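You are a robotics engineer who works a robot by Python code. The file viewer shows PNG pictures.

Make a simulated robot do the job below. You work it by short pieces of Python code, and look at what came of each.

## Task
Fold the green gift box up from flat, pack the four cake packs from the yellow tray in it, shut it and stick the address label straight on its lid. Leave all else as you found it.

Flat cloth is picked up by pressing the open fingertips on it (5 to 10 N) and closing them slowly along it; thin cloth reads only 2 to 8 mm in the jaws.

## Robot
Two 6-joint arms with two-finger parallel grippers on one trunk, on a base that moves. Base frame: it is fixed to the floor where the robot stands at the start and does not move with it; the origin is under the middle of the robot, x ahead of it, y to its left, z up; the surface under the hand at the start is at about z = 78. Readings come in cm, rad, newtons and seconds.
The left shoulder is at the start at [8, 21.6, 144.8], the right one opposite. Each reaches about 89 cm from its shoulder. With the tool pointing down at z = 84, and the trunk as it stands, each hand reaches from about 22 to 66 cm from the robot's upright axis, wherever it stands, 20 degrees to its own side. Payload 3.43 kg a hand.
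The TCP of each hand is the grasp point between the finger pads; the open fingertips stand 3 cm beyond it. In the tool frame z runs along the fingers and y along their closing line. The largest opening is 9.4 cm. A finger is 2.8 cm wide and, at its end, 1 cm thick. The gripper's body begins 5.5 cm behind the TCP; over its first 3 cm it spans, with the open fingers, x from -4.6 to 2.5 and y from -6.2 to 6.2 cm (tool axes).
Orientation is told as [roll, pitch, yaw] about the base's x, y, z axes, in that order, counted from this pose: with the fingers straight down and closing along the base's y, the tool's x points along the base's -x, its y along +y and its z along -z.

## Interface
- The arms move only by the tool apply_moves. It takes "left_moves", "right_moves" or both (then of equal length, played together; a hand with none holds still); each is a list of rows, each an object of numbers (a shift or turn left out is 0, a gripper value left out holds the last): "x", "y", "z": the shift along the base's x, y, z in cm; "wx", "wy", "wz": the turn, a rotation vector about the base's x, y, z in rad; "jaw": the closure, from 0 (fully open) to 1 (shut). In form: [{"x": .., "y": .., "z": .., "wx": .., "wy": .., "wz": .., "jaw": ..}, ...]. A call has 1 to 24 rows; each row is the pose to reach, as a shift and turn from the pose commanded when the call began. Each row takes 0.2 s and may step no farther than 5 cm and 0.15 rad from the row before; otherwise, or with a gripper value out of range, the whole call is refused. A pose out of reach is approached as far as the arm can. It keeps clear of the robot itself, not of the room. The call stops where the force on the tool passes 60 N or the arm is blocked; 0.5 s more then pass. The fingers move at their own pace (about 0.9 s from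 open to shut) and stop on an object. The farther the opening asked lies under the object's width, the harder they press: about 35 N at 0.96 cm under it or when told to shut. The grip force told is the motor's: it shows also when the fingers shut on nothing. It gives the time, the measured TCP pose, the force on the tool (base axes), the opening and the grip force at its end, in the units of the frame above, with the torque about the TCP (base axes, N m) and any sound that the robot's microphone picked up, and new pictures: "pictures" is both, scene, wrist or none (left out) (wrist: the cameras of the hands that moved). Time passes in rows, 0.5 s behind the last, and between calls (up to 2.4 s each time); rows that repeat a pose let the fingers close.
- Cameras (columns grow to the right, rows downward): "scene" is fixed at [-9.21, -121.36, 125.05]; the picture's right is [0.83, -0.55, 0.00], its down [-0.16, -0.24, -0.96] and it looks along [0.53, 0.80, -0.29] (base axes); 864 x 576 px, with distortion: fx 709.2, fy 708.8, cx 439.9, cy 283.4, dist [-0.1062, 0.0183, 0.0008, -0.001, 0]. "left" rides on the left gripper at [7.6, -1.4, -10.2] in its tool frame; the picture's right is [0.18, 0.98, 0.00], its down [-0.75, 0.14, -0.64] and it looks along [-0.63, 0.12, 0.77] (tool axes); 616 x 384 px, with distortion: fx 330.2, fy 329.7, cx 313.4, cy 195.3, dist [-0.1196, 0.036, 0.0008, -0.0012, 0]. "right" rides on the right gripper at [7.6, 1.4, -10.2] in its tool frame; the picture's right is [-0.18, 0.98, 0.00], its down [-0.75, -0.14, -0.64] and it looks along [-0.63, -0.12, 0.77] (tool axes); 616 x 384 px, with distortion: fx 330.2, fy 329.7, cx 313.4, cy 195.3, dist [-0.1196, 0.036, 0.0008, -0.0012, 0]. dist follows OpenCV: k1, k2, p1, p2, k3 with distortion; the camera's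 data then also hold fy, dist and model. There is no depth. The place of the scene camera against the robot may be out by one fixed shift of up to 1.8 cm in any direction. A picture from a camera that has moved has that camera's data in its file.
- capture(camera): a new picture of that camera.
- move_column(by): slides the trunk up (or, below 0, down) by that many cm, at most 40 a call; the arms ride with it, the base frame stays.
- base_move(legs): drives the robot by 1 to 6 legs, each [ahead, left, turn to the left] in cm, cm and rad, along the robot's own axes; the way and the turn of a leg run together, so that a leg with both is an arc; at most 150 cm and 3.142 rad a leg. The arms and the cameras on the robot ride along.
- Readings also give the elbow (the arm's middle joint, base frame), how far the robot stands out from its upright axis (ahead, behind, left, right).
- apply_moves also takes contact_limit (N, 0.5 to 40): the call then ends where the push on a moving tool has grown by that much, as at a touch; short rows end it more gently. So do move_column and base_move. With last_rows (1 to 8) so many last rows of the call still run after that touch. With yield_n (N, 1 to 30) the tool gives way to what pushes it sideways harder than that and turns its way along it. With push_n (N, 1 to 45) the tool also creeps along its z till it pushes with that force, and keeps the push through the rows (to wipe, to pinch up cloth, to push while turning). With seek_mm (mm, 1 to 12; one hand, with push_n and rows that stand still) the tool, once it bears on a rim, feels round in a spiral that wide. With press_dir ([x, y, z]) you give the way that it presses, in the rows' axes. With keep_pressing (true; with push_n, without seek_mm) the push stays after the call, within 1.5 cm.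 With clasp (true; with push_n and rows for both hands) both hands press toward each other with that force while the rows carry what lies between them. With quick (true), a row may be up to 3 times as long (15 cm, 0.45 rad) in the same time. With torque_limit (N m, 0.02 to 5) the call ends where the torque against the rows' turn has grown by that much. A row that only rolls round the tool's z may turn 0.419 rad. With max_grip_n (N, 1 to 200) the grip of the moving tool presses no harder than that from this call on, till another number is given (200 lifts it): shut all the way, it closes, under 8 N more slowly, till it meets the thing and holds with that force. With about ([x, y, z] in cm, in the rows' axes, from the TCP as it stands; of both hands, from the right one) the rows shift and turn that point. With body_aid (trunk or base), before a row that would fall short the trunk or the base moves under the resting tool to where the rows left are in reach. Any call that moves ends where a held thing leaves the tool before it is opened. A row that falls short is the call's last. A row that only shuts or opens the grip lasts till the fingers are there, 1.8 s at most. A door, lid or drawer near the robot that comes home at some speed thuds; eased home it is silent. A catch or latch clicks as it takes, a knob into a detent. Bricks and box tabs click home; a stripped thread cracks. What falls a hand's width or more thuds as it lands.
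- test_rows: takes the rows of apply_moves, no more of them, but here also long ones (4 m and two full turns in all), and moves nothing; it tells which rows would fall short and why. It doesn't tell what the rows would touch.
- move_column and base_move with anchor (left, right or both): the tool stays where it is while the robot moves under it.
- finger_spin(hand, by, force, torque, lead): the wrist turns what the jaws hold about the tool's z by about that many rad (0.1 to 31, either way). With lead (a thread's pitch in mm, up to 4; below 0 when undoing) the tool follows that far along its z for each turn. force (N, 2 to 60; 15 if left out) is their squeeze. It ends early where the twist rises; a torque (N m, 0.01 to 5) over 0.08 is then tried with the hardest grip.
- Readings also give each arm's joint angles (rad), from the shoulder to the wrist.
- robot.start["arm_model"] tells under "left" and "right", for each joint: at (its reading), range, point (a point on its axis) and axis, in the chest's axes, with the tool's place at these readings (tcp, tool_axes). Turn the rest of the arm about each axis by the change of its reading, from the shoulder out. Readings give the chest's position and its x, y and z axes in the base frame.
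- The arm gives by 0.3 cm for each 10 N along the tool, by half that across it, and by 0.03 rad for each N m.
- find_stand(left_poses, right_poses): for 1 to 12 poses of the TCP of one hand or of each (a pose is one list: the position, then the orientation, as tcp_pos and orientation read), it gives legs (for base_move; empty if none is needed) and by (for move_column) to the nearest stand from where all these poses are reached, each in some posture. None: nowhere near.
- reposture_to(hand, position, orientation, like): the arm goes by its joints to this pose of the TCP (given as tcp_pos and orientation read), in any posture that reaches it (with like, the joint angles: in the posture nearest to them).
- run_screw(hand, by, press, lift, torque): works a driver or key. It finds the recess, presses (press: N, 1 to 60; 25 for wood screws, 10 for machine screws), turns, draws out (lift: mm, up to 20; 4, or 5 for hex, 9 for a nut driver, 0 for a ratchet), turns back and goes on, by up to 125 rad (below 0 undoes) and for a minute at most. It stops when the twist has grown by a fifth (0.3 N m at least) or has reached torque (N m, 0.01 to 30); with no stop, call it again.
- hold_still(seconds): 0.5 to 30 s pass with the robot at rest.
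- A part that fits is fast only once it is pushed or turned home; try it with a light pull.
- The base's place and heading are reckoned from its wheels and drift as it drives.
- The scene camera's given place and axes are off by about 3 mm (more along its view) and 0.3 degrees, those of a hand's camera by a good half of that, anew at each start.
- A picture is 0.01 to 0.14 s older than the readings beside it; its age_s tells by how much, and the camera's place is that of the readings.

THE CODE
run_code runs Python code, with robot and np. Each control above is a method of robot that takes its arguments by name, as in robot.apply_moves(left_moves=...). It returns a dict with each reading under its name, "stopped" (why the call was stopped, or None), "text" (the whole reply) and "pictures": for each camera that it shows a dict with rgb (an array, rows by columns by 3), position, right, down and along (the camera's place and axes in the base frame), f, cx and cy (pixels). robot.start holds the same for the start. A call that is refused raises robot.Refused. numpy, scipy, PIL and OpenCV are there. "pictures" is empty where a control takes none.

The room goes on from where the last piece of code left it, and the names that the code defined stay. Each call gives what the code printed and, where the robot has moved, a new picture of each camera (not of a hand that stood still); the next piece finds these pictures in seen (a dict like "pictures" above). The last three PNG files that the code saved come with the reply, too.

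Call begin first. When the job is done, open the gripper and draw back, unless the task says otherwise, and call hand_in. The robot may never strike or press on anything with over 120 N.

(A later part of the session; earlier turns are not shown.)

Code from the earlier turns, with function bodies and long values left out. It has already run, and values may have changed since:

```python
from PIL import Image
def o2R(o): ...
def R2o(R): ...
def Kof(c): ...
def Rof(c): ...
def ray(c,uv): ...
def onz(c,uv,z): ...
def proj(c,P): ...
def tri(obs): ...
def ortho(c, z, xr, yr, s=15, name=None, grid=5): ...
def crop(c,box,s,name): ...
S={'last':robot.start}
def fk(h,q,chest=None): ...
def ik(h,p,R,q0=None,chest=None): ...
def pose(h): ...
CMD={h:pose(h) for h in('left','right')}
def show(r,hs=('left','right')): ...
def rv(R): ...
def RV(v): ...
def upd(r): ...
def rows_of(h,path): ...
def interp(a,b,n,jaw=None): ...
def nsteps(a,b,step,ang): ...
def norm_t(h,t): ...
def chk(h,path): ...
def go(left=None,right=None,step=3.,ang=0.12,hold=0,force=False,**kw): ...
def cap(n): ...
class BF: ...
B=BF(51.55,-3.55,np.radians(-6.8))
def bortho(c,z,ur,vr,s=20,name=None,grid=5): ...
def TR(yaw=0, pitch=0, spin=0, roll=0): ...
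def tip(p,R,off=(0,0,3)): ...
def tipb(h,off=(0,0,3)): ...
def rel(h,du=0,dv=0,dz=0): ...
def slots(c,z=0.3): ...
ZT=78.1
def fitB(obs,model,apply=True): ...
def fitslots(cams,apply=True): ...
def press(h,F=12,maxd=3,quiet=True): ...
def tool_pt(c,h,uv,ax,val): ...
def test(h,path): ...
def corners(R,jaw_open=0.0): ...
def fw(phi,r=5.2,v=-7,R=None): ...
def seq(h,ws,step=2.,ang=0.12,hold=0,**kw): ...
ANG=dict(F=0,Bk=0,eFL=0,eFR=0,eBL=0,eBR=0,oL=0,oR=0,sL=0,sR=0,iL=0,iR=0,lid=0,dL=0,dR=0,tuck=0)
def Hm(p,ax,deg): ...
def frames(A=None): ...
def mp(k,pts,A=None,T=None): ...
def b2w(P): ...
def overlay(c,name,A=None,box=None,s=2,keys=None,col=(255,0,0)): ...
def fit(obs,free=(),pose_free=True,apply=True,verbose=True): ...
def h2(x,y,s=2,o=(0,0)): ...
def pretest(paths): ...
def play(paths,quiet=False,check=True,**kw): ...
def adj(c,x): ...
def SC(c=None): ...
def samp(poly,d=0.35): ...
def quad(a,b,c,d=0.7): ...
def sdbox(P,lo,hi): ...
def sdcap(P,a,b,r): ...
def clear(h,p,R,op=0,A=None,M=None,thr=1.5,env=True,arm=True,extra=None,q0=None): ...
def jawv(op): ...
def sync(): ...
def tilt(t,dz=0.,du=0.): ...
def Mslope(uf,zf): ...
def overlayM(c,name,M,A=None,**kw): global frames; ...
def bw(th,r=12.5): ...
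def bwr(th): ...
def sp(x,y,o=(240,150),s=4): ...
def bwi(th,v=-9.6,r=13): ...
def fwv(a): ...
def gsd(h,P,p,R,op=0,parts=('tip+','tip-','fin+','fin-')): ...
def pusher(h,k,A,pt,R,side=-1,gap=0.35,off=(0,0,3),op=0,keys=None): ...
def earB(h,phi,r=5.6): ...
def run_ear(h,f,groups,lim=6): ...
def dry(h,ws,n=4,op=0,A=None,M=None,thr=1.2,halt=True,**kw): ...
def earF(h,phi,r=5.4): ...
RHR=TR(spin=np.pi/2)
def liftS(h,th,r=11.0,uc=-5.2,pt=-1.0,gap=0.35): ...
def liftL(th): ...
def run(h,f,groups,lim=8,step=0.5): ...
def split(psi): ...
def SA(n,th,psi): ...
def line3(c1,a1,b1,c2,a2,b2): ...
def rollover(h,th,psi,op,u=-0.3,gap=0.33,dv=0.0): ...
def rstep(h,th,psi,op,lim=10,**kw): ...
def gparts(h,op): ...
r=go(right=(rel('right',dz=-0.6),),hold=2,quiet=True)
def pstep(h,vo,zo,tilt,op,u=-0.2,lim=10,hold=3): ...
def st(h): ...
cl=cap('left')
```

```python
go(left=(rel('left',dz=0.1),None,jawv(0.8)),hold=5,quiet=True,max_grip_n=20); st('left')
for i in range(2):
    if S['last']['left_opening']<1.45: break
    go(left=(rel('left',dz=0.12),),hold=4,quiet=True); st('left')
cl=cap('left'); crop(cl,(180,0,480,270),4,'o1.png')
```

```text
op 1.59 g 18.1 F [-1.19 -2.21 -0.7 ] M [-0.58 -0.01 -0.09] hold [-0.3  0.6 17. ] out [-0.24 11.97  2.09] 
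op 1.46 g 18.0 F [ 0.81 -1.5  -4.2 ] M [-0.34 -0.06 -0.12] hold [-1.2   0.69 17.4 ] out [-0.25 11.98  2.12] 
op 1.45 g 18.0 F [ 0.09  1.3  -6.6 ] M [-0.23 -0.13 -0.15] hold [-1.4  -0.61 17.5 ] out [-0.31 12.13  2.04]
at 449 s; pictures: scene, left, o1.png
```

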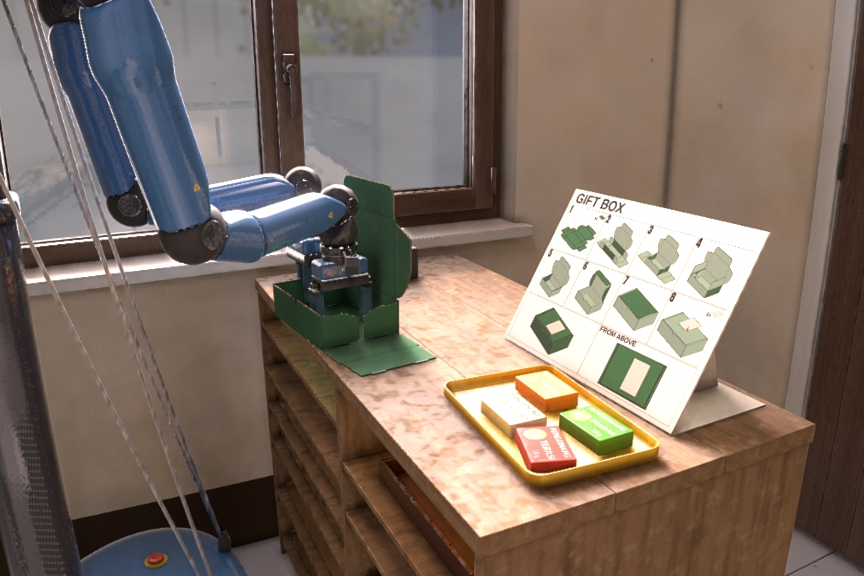

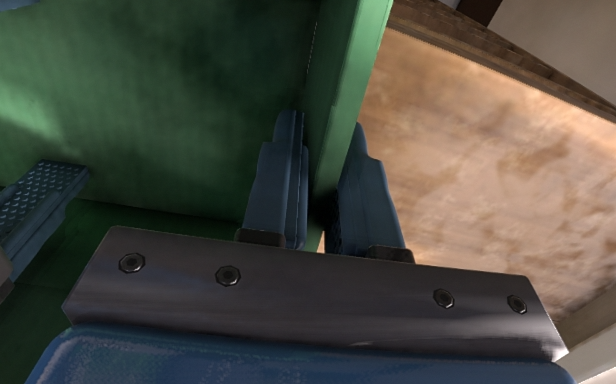

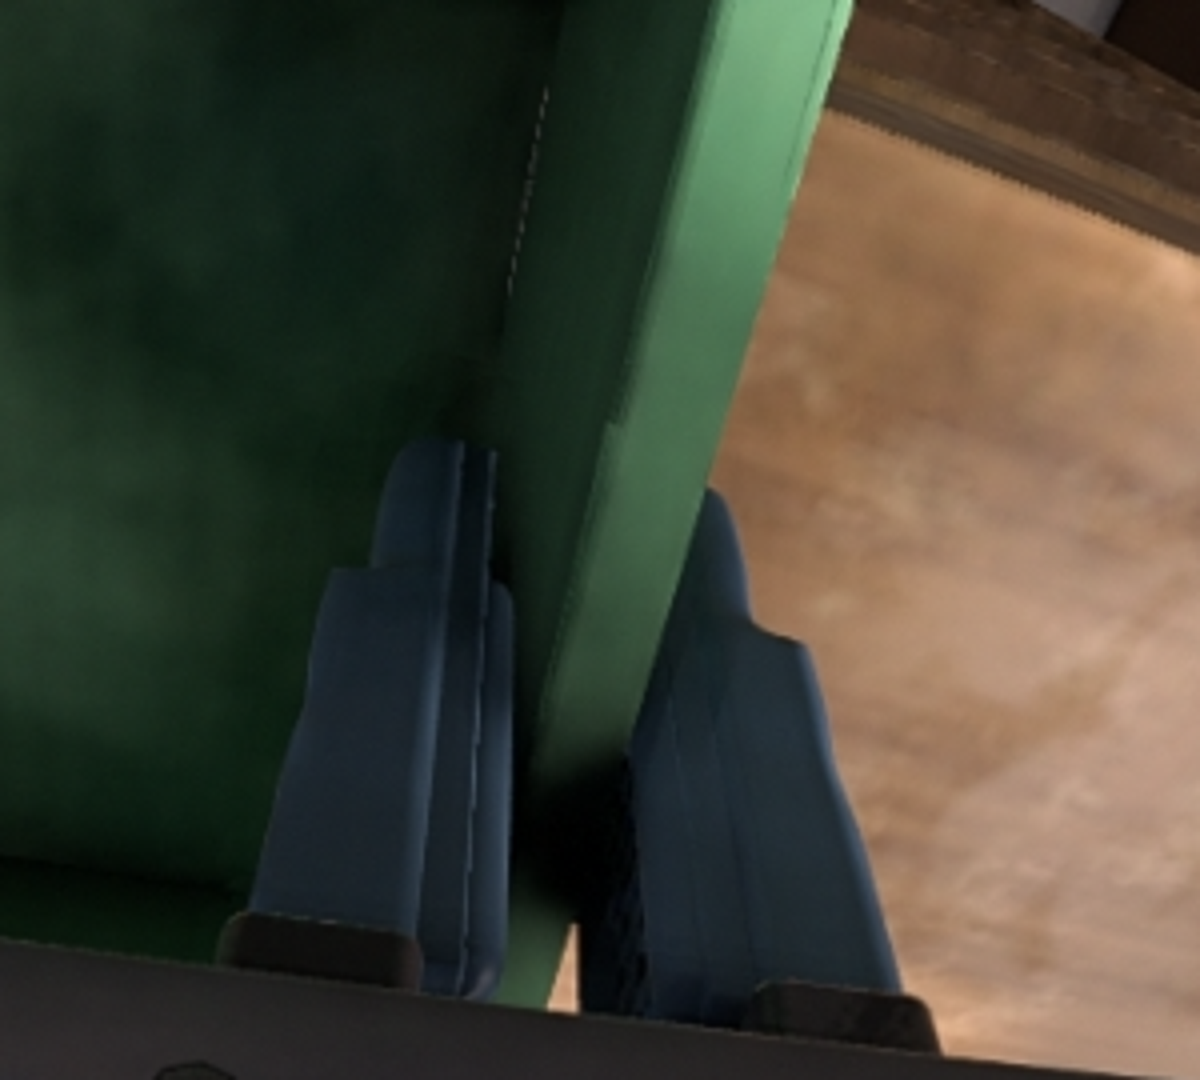

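```python
print(S['last']['text'][:1500])
print(B.b(onz(cl,[h2(546,90,4,(180,0)),h2(510,295,4,(180,0))],ZT+0.25)))
print(B.b(onz(cl,[h2(715,0,4,(180,0)),h2(545,720,4,(180,0)),h2(852,0,4,(180,0)),h2(635,720,4,(180,0))],ZT+6.75)))
print(B.b(cl['position']))
```

```text
time_s: 449.3
left_tcp_pos: [44.76, 8.57, 83.15]
left_orientation: [-0.009, 0.001, -0.007]
left_contact_force: [0.1, 1.3, -6.6]
left_mean force: [0.06, 0.79, -5.99]
left_moment: [-0.23, -0.13, -0.15]
left_opening: 1.45
left_grip_force: 18.0
left_joint angles: [-0.335, 0.094, 0.0, 1.632, 0.009, -1.726, 0.33]
left_elbow: [14.87, 19.2, 102.4]
right_tcp_pos: [45.27, -5.44, 81.3]
right_orientation: [-0.001, -0.001, 1.563]
right_contact_force: [-1.4, -0.6, 17.5]
right_mean force: [-1.6, 0.02, 17.33]
right_moment: [0.03, 0.21, -0.05]
right_opening: 8.56
right_grip_force: 0.1
right_joint angles: [-0.405, 0.141, 0.0, 1.511, 0.002, -1.655, -1.157]
right_elbow: [15.81, -18.35, 102.77]
left joints allow a turn about the tool's z of: [3.316, -2.618]
trunk travel left (down, up): [-71.3, 12.7]
robot x, y, heading: [0.28, -0.31, -0.0]
stands out: [51.2, 33.2, 30.5, 30.7]
chest position: [-0.08, 0.14, 138.2]
chest axes: [[1.0, 0.0001, 0.001], [-0.0001, 1.0, -0.0005], [-0.001, 0.0005, 1.0]]
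[[-4.89 10.75  0.25]
 [-2.6  10.76  0.25]]
[[-6.87 11.4   6.75]
 [-1.4  11.41  6.75]
 [-7.04 12.2   6.75]
 [-1.54 12.14  6.75]]
[-7.88 10.2  15.47]
at 449 s; pictures: none, as the robot has not moved
```

```python
def st(h):
    r=S['last'];o='left' if h=='right' else 'right';sg=1 if h=='left' else -1;opm=r[h+'_opening']
    f=lambda k:np.array(r.get(k+'_mean force',r[k+'_contact_force']))
    print('op',opm,'g',r[h+'_grip_force'],'F',B.R.T@f(h),'M',B.R.T@r[h+'_moment'],'hold',B.R.T@f(o),'out',tipb(h,(0,sg*opm/2,3)),'STOP' if r['stopped'] else '')
go(left=(rel('left',dz=-0.2),),hold=2,quiet=True); st('left')
R=TR()
go(left=(None,None,jawv(2.5)),hold=4,quiet=True); st('left')
c=cap('left'); crop(c,(180,0,480,270),3,'o2.png')
r=go(left=(tip(B.w(-0.2,11.2,0.6),R),R),step=0.25,hold=2,quiet=True,contact_limit=6); st('left')
cl=cap('left'); crop(cl,(180,0,480,270),3,'o1.png')
```

```text
op 1.45 g 17.6 F [-1.31  2.22 -3.07] M [-0.25 -0.01 -0.16] hold [-0.9   0.03 16.65] out [-0.31 12.14  2.  ] 
op 2.54 g 0.0 F [-0.    0.7  -0.42] M [-0.04 -0.03  0.01] hold [-0.71  0.74 16.54] out [-0.3  12.65  2.02] 
op 2.54 g 0.0 F [ 0.16 -0.15 -0.21] M [ 0.   -0.03  0.03] hold [-0.51  0.79 16.27] out [-0.37 12.66  0.41]
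at 454 s; pictures: scene, left, o2.png, o1.png
```

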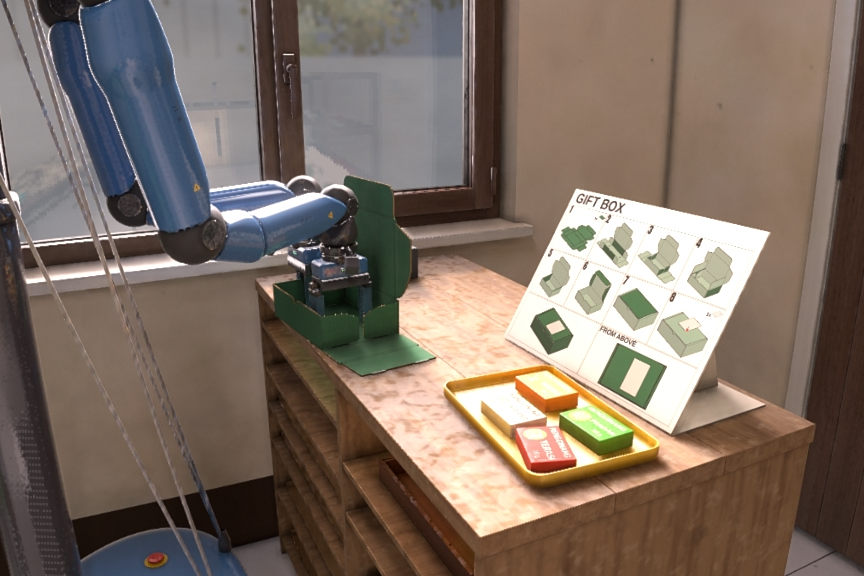

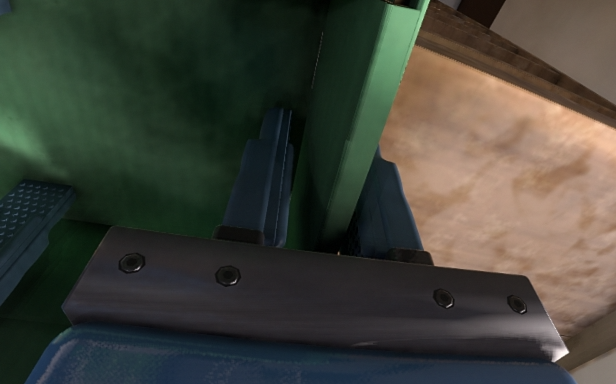

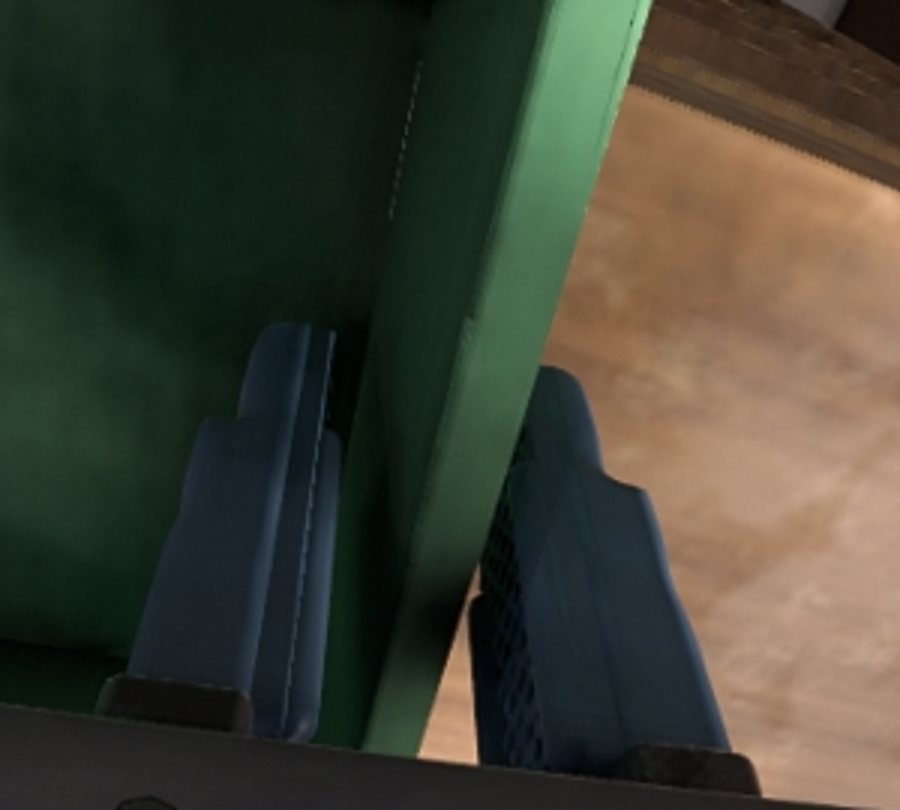

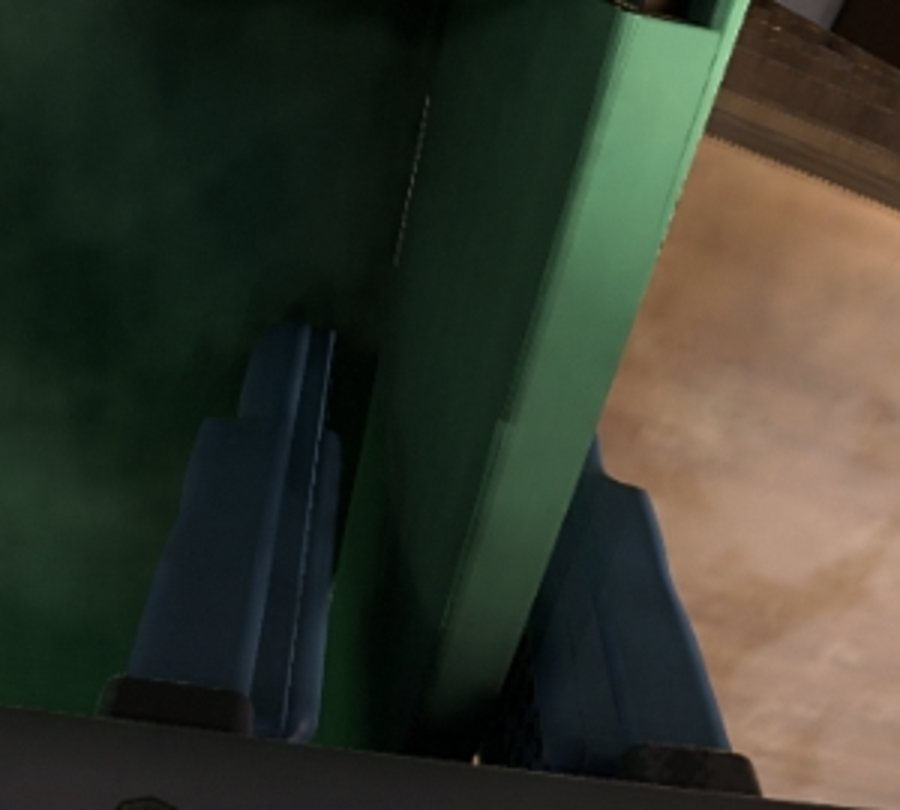

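```python
r=go(left=(rel('left',dv=0.15,dz=0.05),None,jawv(0.4)),hold=7,quiet=True,max_grip_n=28); st('left')
cl=cap('left'); crop(cl,(180,0,480,270),3,'o1.png')
```

```text
op 1.3 g 24.3 F [-1.14  1.96 -0.11] M [ 0.04 -0.22 -0.07] hold [-0.25  0.09 16.47] out [-0.45 12.31  0.34]
at 456 s; pictures: scene, left, o1.png
```

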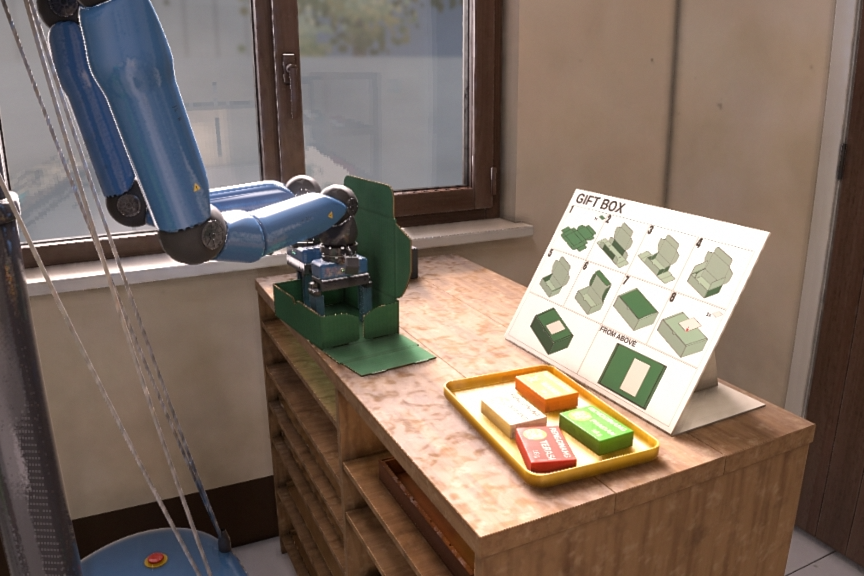

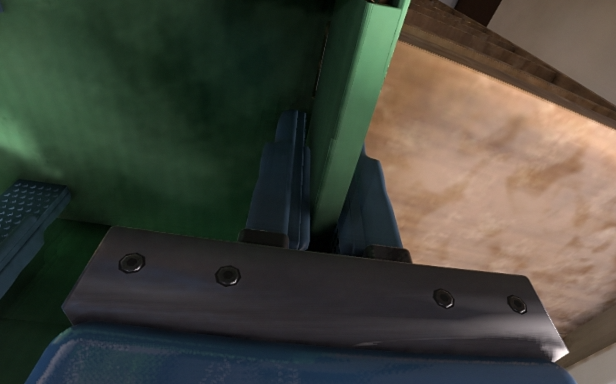

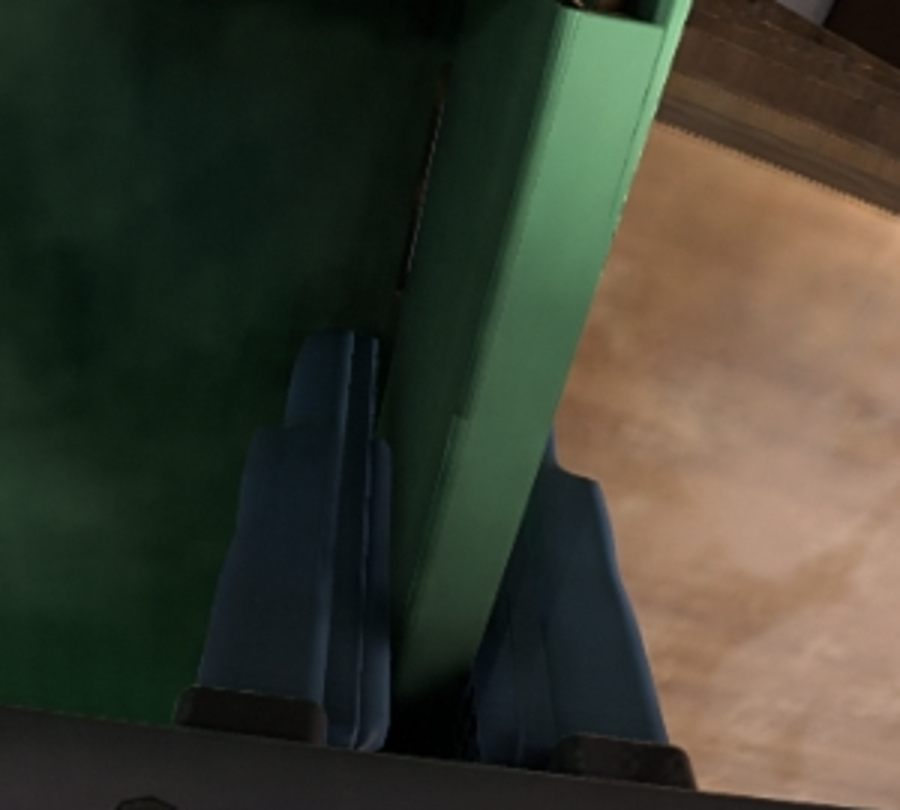

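```python
print([l for l in S['last']['text'].split('\n') if not l.startswith(('left_','right_'))], [k for k in S['last'].keys()])
r=go(left=(None,None,jawv(3.0)),hold=5,quiet=True); st('left')
c=cap('left'); crop(c,(180,0,480,270),3,'o2.png')
R=TR(roll=0.25)
r=seq('left',[(rel('left',dz=7.3),),(tip(B.w(-2,7,8.5),TR()),TR())],quiet=True)
cl=cap('left'); overlay(cl,'o1.png',SA('L',90,180))
```

```text
['time_s: 455.5', "left joints allow a turn about the tool's z of: [3.316, -2.618]", 'trunk travel left (down, up): [-71.3, 12.7]', 'robot x, y, heading: [0.27, -0.31, -0.0]', 'stands out: [51.2, 33.2, 30.6, 30.7]', 'chest position: [-0.22, 0.03, 138.18]', 'chest axes: [[1.0, 0.0001, 0.0015], [-0.0001, 1.0, -0.0005], [-0.0015, 0.0005, 1.0]]'] ['stopped', 'text', 'time_s', 'left_tcp_pos', 'left_orientation', 'left_contact_force', 'left_mean force', 'left_moment', 'left_opening', 'left_grip_force', 'left_joint angles', 'left_elbow', 'right_tcp_pos', 'right_orientation', 'right_contact_force', 'right_mean force', 'right_moment', 'right_opening', 'right_grip_force', 'right_joint angles', 'right_elbow', "left joints allow a turn about the tool's z of", 'trunk travel left (down, up)', 'robot x, y, heading', 'stands out', 'chest position', 'chest axes', 'pictures']
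op 2.98 g 0.1 F [-0.26  0.53  0.15] M [-0.01 -0.01  0.01] hold [-0.59  0.54 16.47] out [-0.28 12.83  0.4 ]
at 459 s; pictures: scene, left, o2.png, o1.png
```

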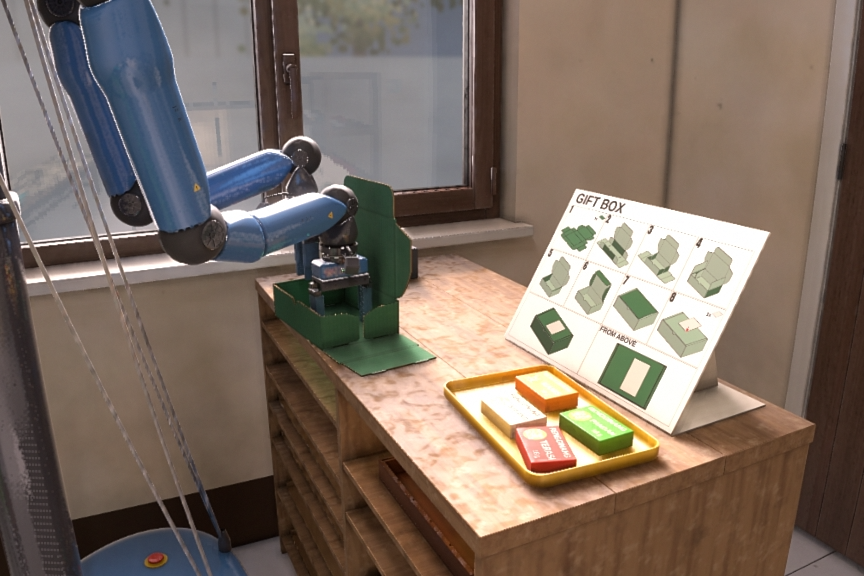

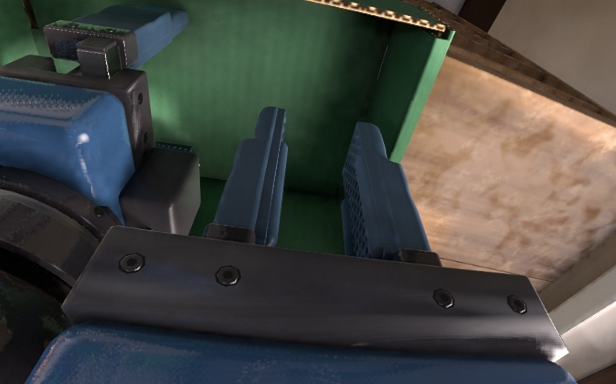

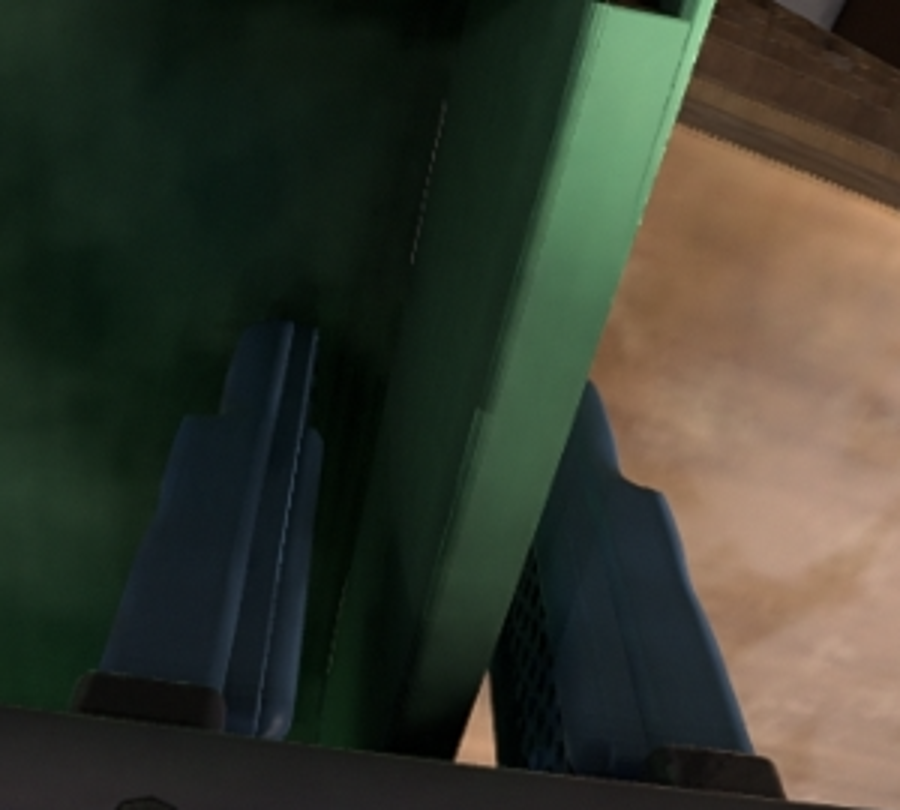

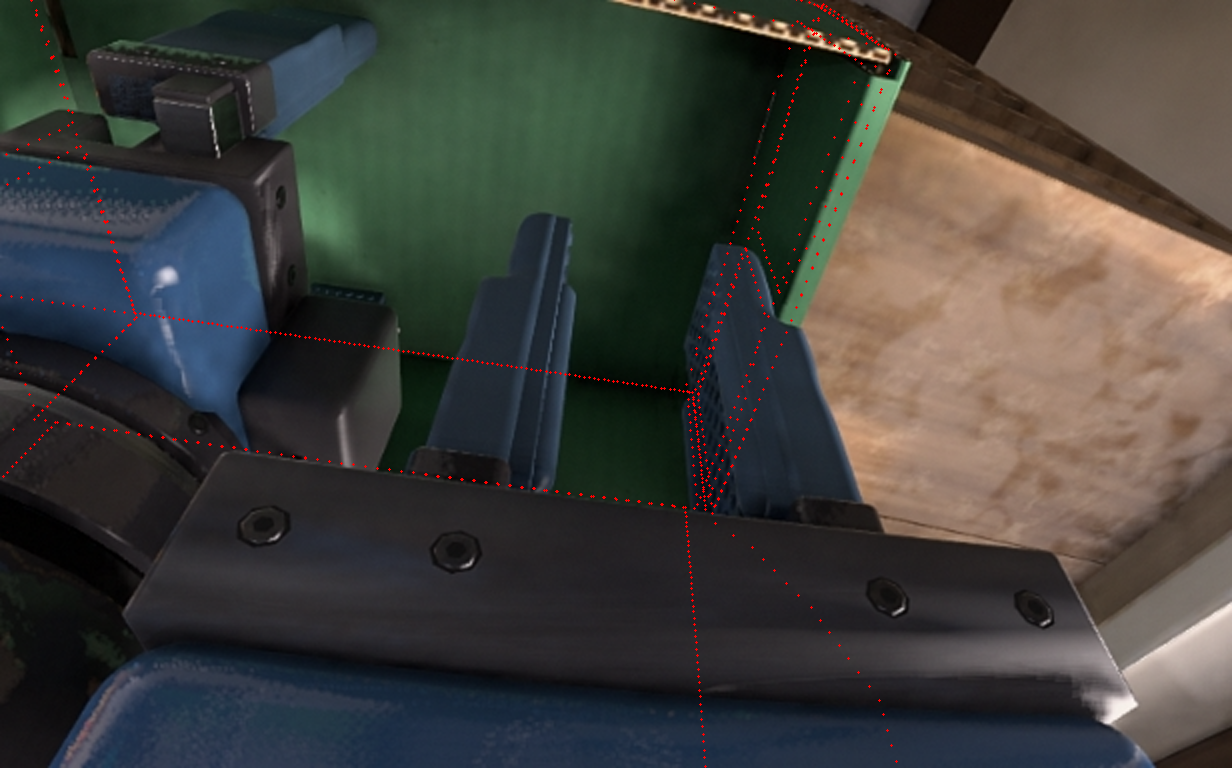

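```python
print(B.b(onz(c,[h2(445,103,3,(180,0)),h2(412,262,3,(180,0))],ZT+0.2)))
ANG.update(SA('L',88,180))
R=TR()
go(left=(tip(B.w(0,11.3,7.8),R),R,1.0),hold=4,quiet=True)
r=go(left=(tip(B.w(0,11.3,6.0),R),R),step=0.1,quiet=True,contact_limit=2.5); print(tipb('left'),r['stopped'])
for i in range(4):
    r=go(left=(rel('left',dz=-0.14),),hold=3,quiet=True); st('left')
```

```text
[[-4.88 11.13  0.2 ]
 [-2.67 11.11  0.2 ]]
[-0.11 11.31  6.9 ] stopped in row 10 (left hand): the force on the tool changed by as much as was asked; the commanded pose now lies on the row's line, as far along as the tool got
op 0.1 g 0.4 F [-0.61 -0.51  2.34] M [-0.01  0.01  0.  ] hold [-0.09  0.03  0.62] out [-0.07 11.4   6.86] 
op 0.1 g 0.2 F [-0.67  0.28  4.88] M [-0.    0.06  0.01] hold [0.11 0.   0.67] out [-0.07 11.39  6.85] 
op 0.11 g 0.6 F [-1.01  0.51  7.44] M [ 0.01  0.06 -0.04] hold [ 0.18 -0.05  0.77] out [ 0.04 11.39  6.91] 
op 0.11 g 0.7 F [-1.4   1.03 11.99] M [ 0.05  0.11 -0.01] hold [0.07 0.2  0.38] out [ 0.04 11.38  6.9 ]
at 467 s; pictures: scene, left
```

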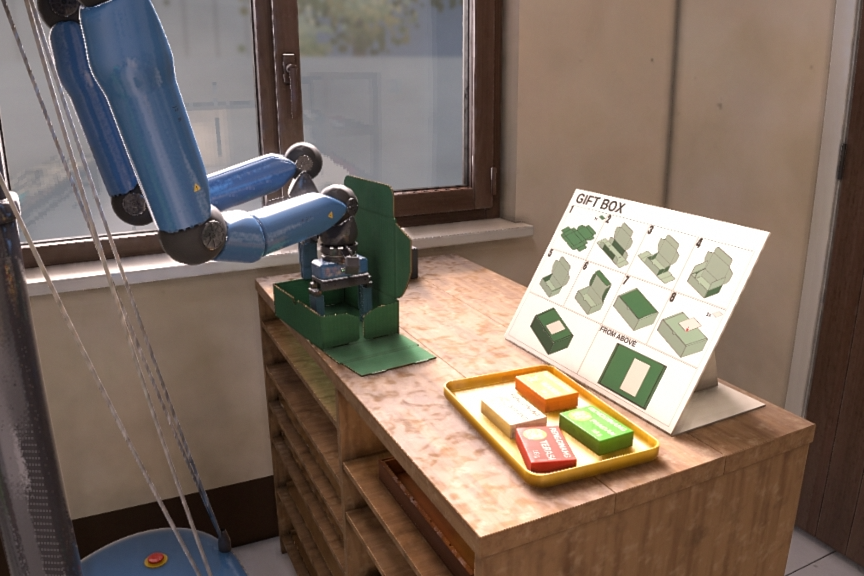

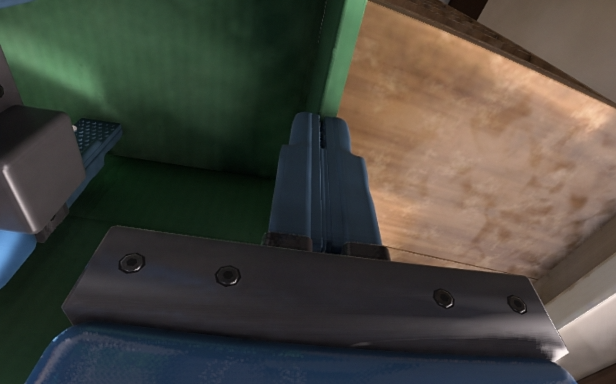

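```python
KNOWN=('time_s','left_','right_','trunk travel','robot x','stands out','chest ','left joints allow','right joints allow')
def cap(n):
    r=robot.capture(camera=n)
    for l in r['text'].split('\n'):
        if any(w in l.lower() for w in('sound','click','heard','thud')): print('  CAP>>',l)
    return r['pictures'][n]
R=TR(pitch=-0.15)
seq('left',[(rel('left',dz=2),),(tip(B.w(-3,27,9),R),R)],quiet=True)
CMD['right']=pose('right')
RV1=TR(spin=np.pi/2,roll=0.85)
ws=[(tip(B.w(-0.3,-2.8,3.5),RHR),RHR,jawv(8.6)),(tip(B.w(-0.3,7,5),RV1),RV1)]
dry('right',ws,6,op=8.6,thr=1.0); seq('right',ws,hold=2,quiet=True)
cr=cap('right'); crop(cr,(100,0,516,230),3,'o1.png'); overlay(cr,'o2.png')
```

```text
[ 0.41 -2.65  0.76] {'bot': (0.68, 'tip+'), 'lid': (0.97, 'body'), 'table': (0.75, 'tip+')}
    [-0.3  7.   5. ] {'eFR': (0.93, 'cam')}
at 472 s; pictures: scene, right, left, o1.png, o2.png
```

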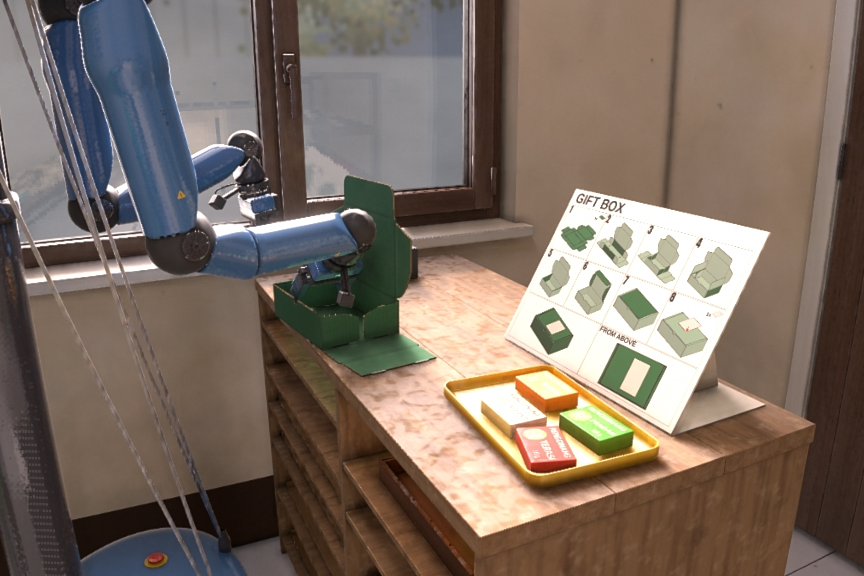

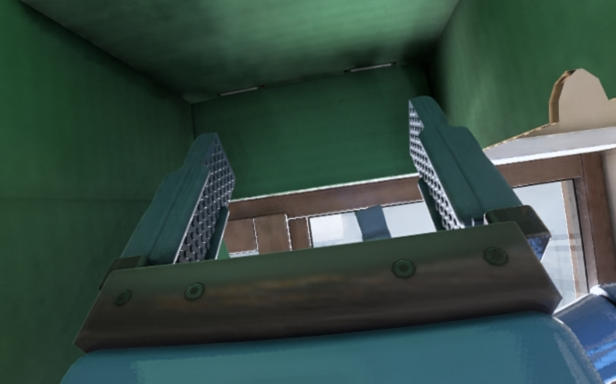

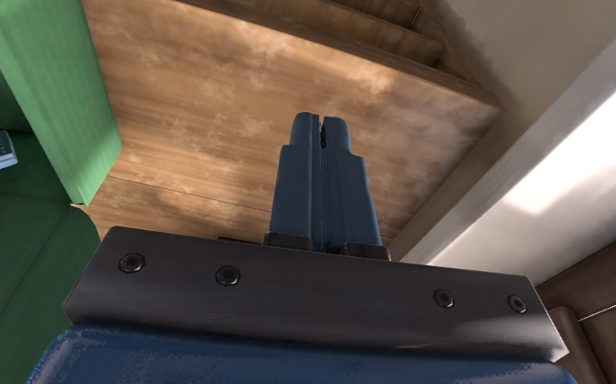

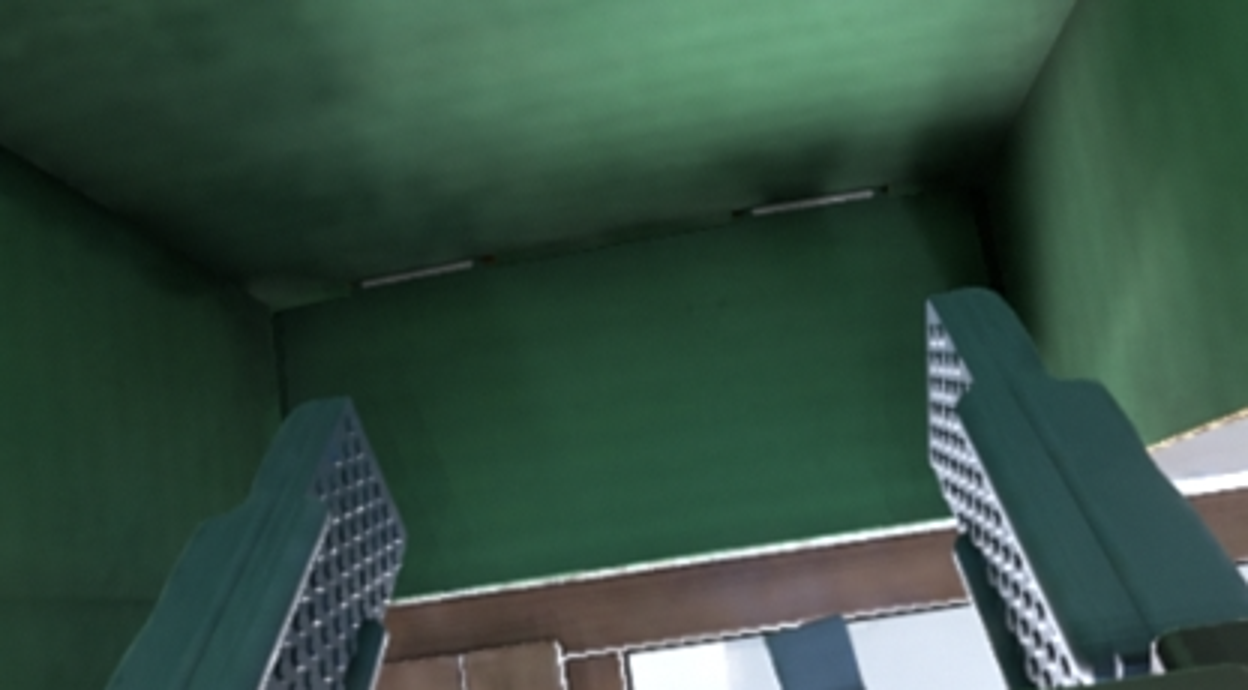

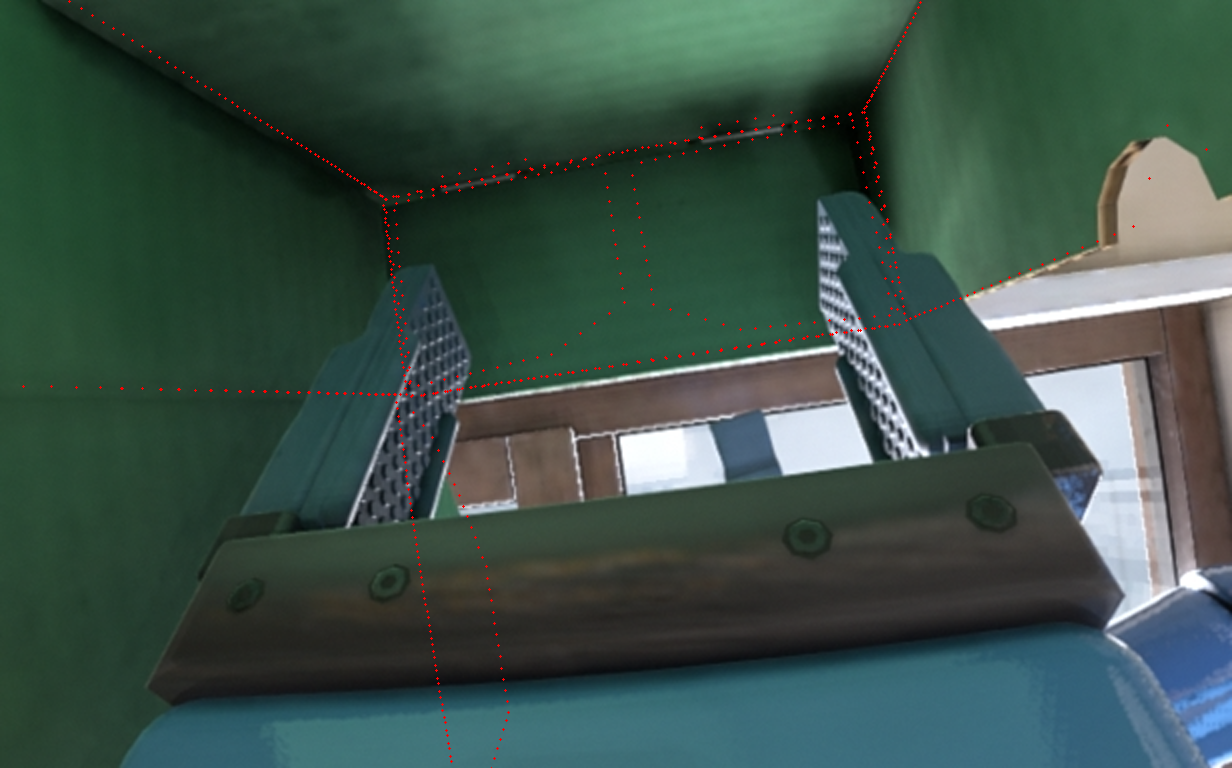

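```python
def enh(c,box,s,name,gain=3.0,g=0.7):
    x0,y0,x1,y1=box; im=c['rgb'][y0:y1,x0:x1].astype(float)/255
    im=np.clip(im*gain,0,1)**g
    Image.fromarray((im*255).astype(np.uint8)).resize((int((x1-x0)*s),int((y1-y0)*s)),Image.LANCZOS).save(name)
enh(cr,(180,50,420,120),6,'o1.png',gain=2.5)
RV2=TR(spin=np.pi/2,roll=0.6)
ws=[(tip(B.w(-0.3,9.3,1.6),RV2),RV2)]
dry('right',ws,4,op=8.6,thr=1.0); seq('right',ws,hold=2,quiet=True)
cr2=cap('right'); enh(cr2,(160,60,460,190),5,'o2.png',gain=2.5)
```

```text
[-0.3  9.3  1.6] {'bot': (0.77, 'tip-'), 'iL': (0.87, 'tip+'), 'table': (0.9, 'tip+')}
at 473 s; pictures: scene, right, o1.png, o2.png
```

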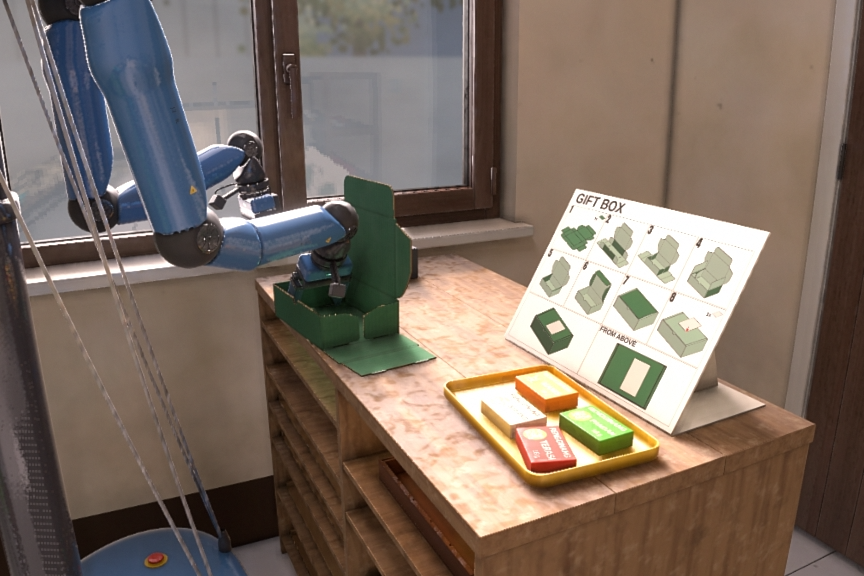

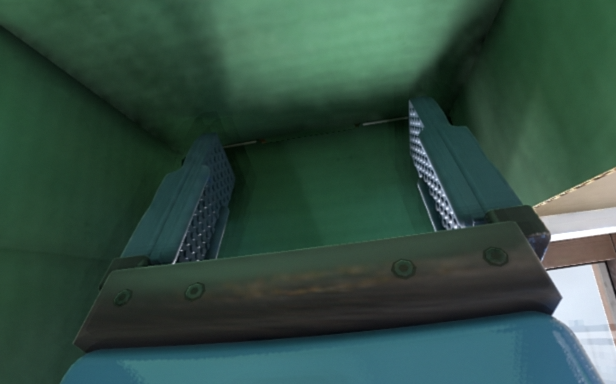

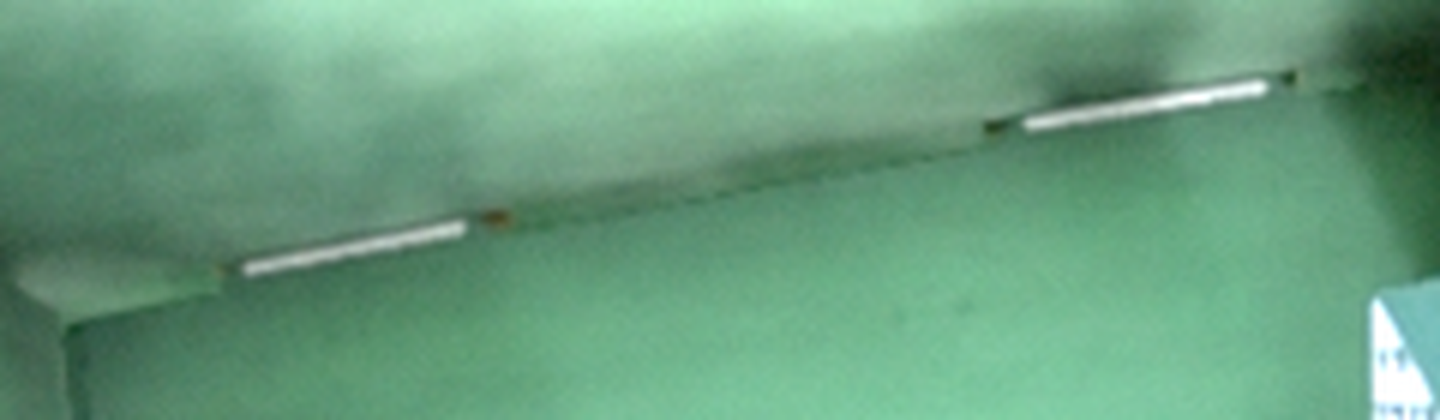

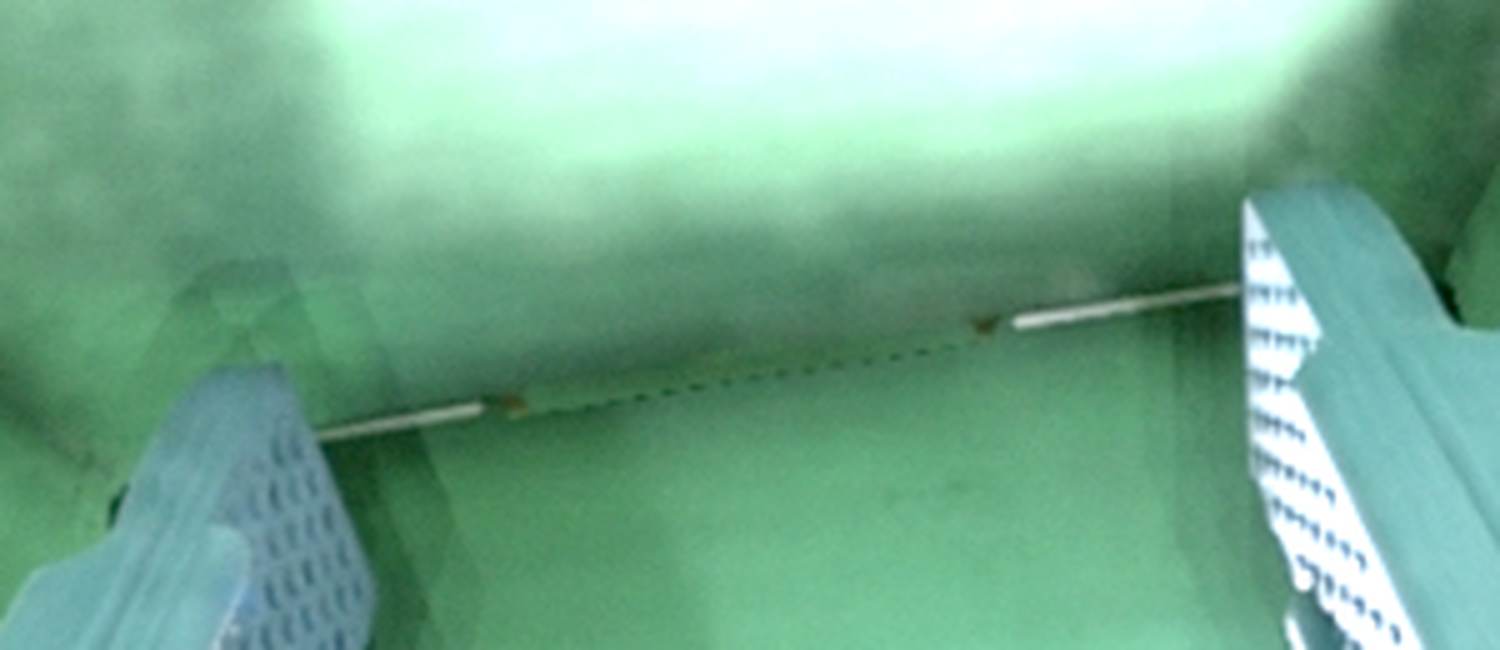

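```python
R=TR(pitch=-0.05); R9=TR(spin=np.pi/2)
ws=[(tip(B.w(-0.3,4,8),R9),R9),(tip(B.w(-0.3,-22,8),R9),R9,1.0),(tip(B.w(0,-25.6,8),R),R),(tip(B.w(1.5,-26,0.8),R),R)]
dry('right',ws,5,op=8.6,thr=0.7); seq('right',ws,hold=2,quiet=True)
c3=cap('right'); bortho(c3,0.2,(-8,2),(-29,-21),90,'o1.png',grid=1);
bortho(cr2,0.2,(-7,7),(9,14),80,'o2.png',grid=1);
```

```text
[  1.5 -26.    0.8] {'iR': (0.67, 'tip+')}
at 481 s; pictures: scene, right, o1.png, o2.png
```

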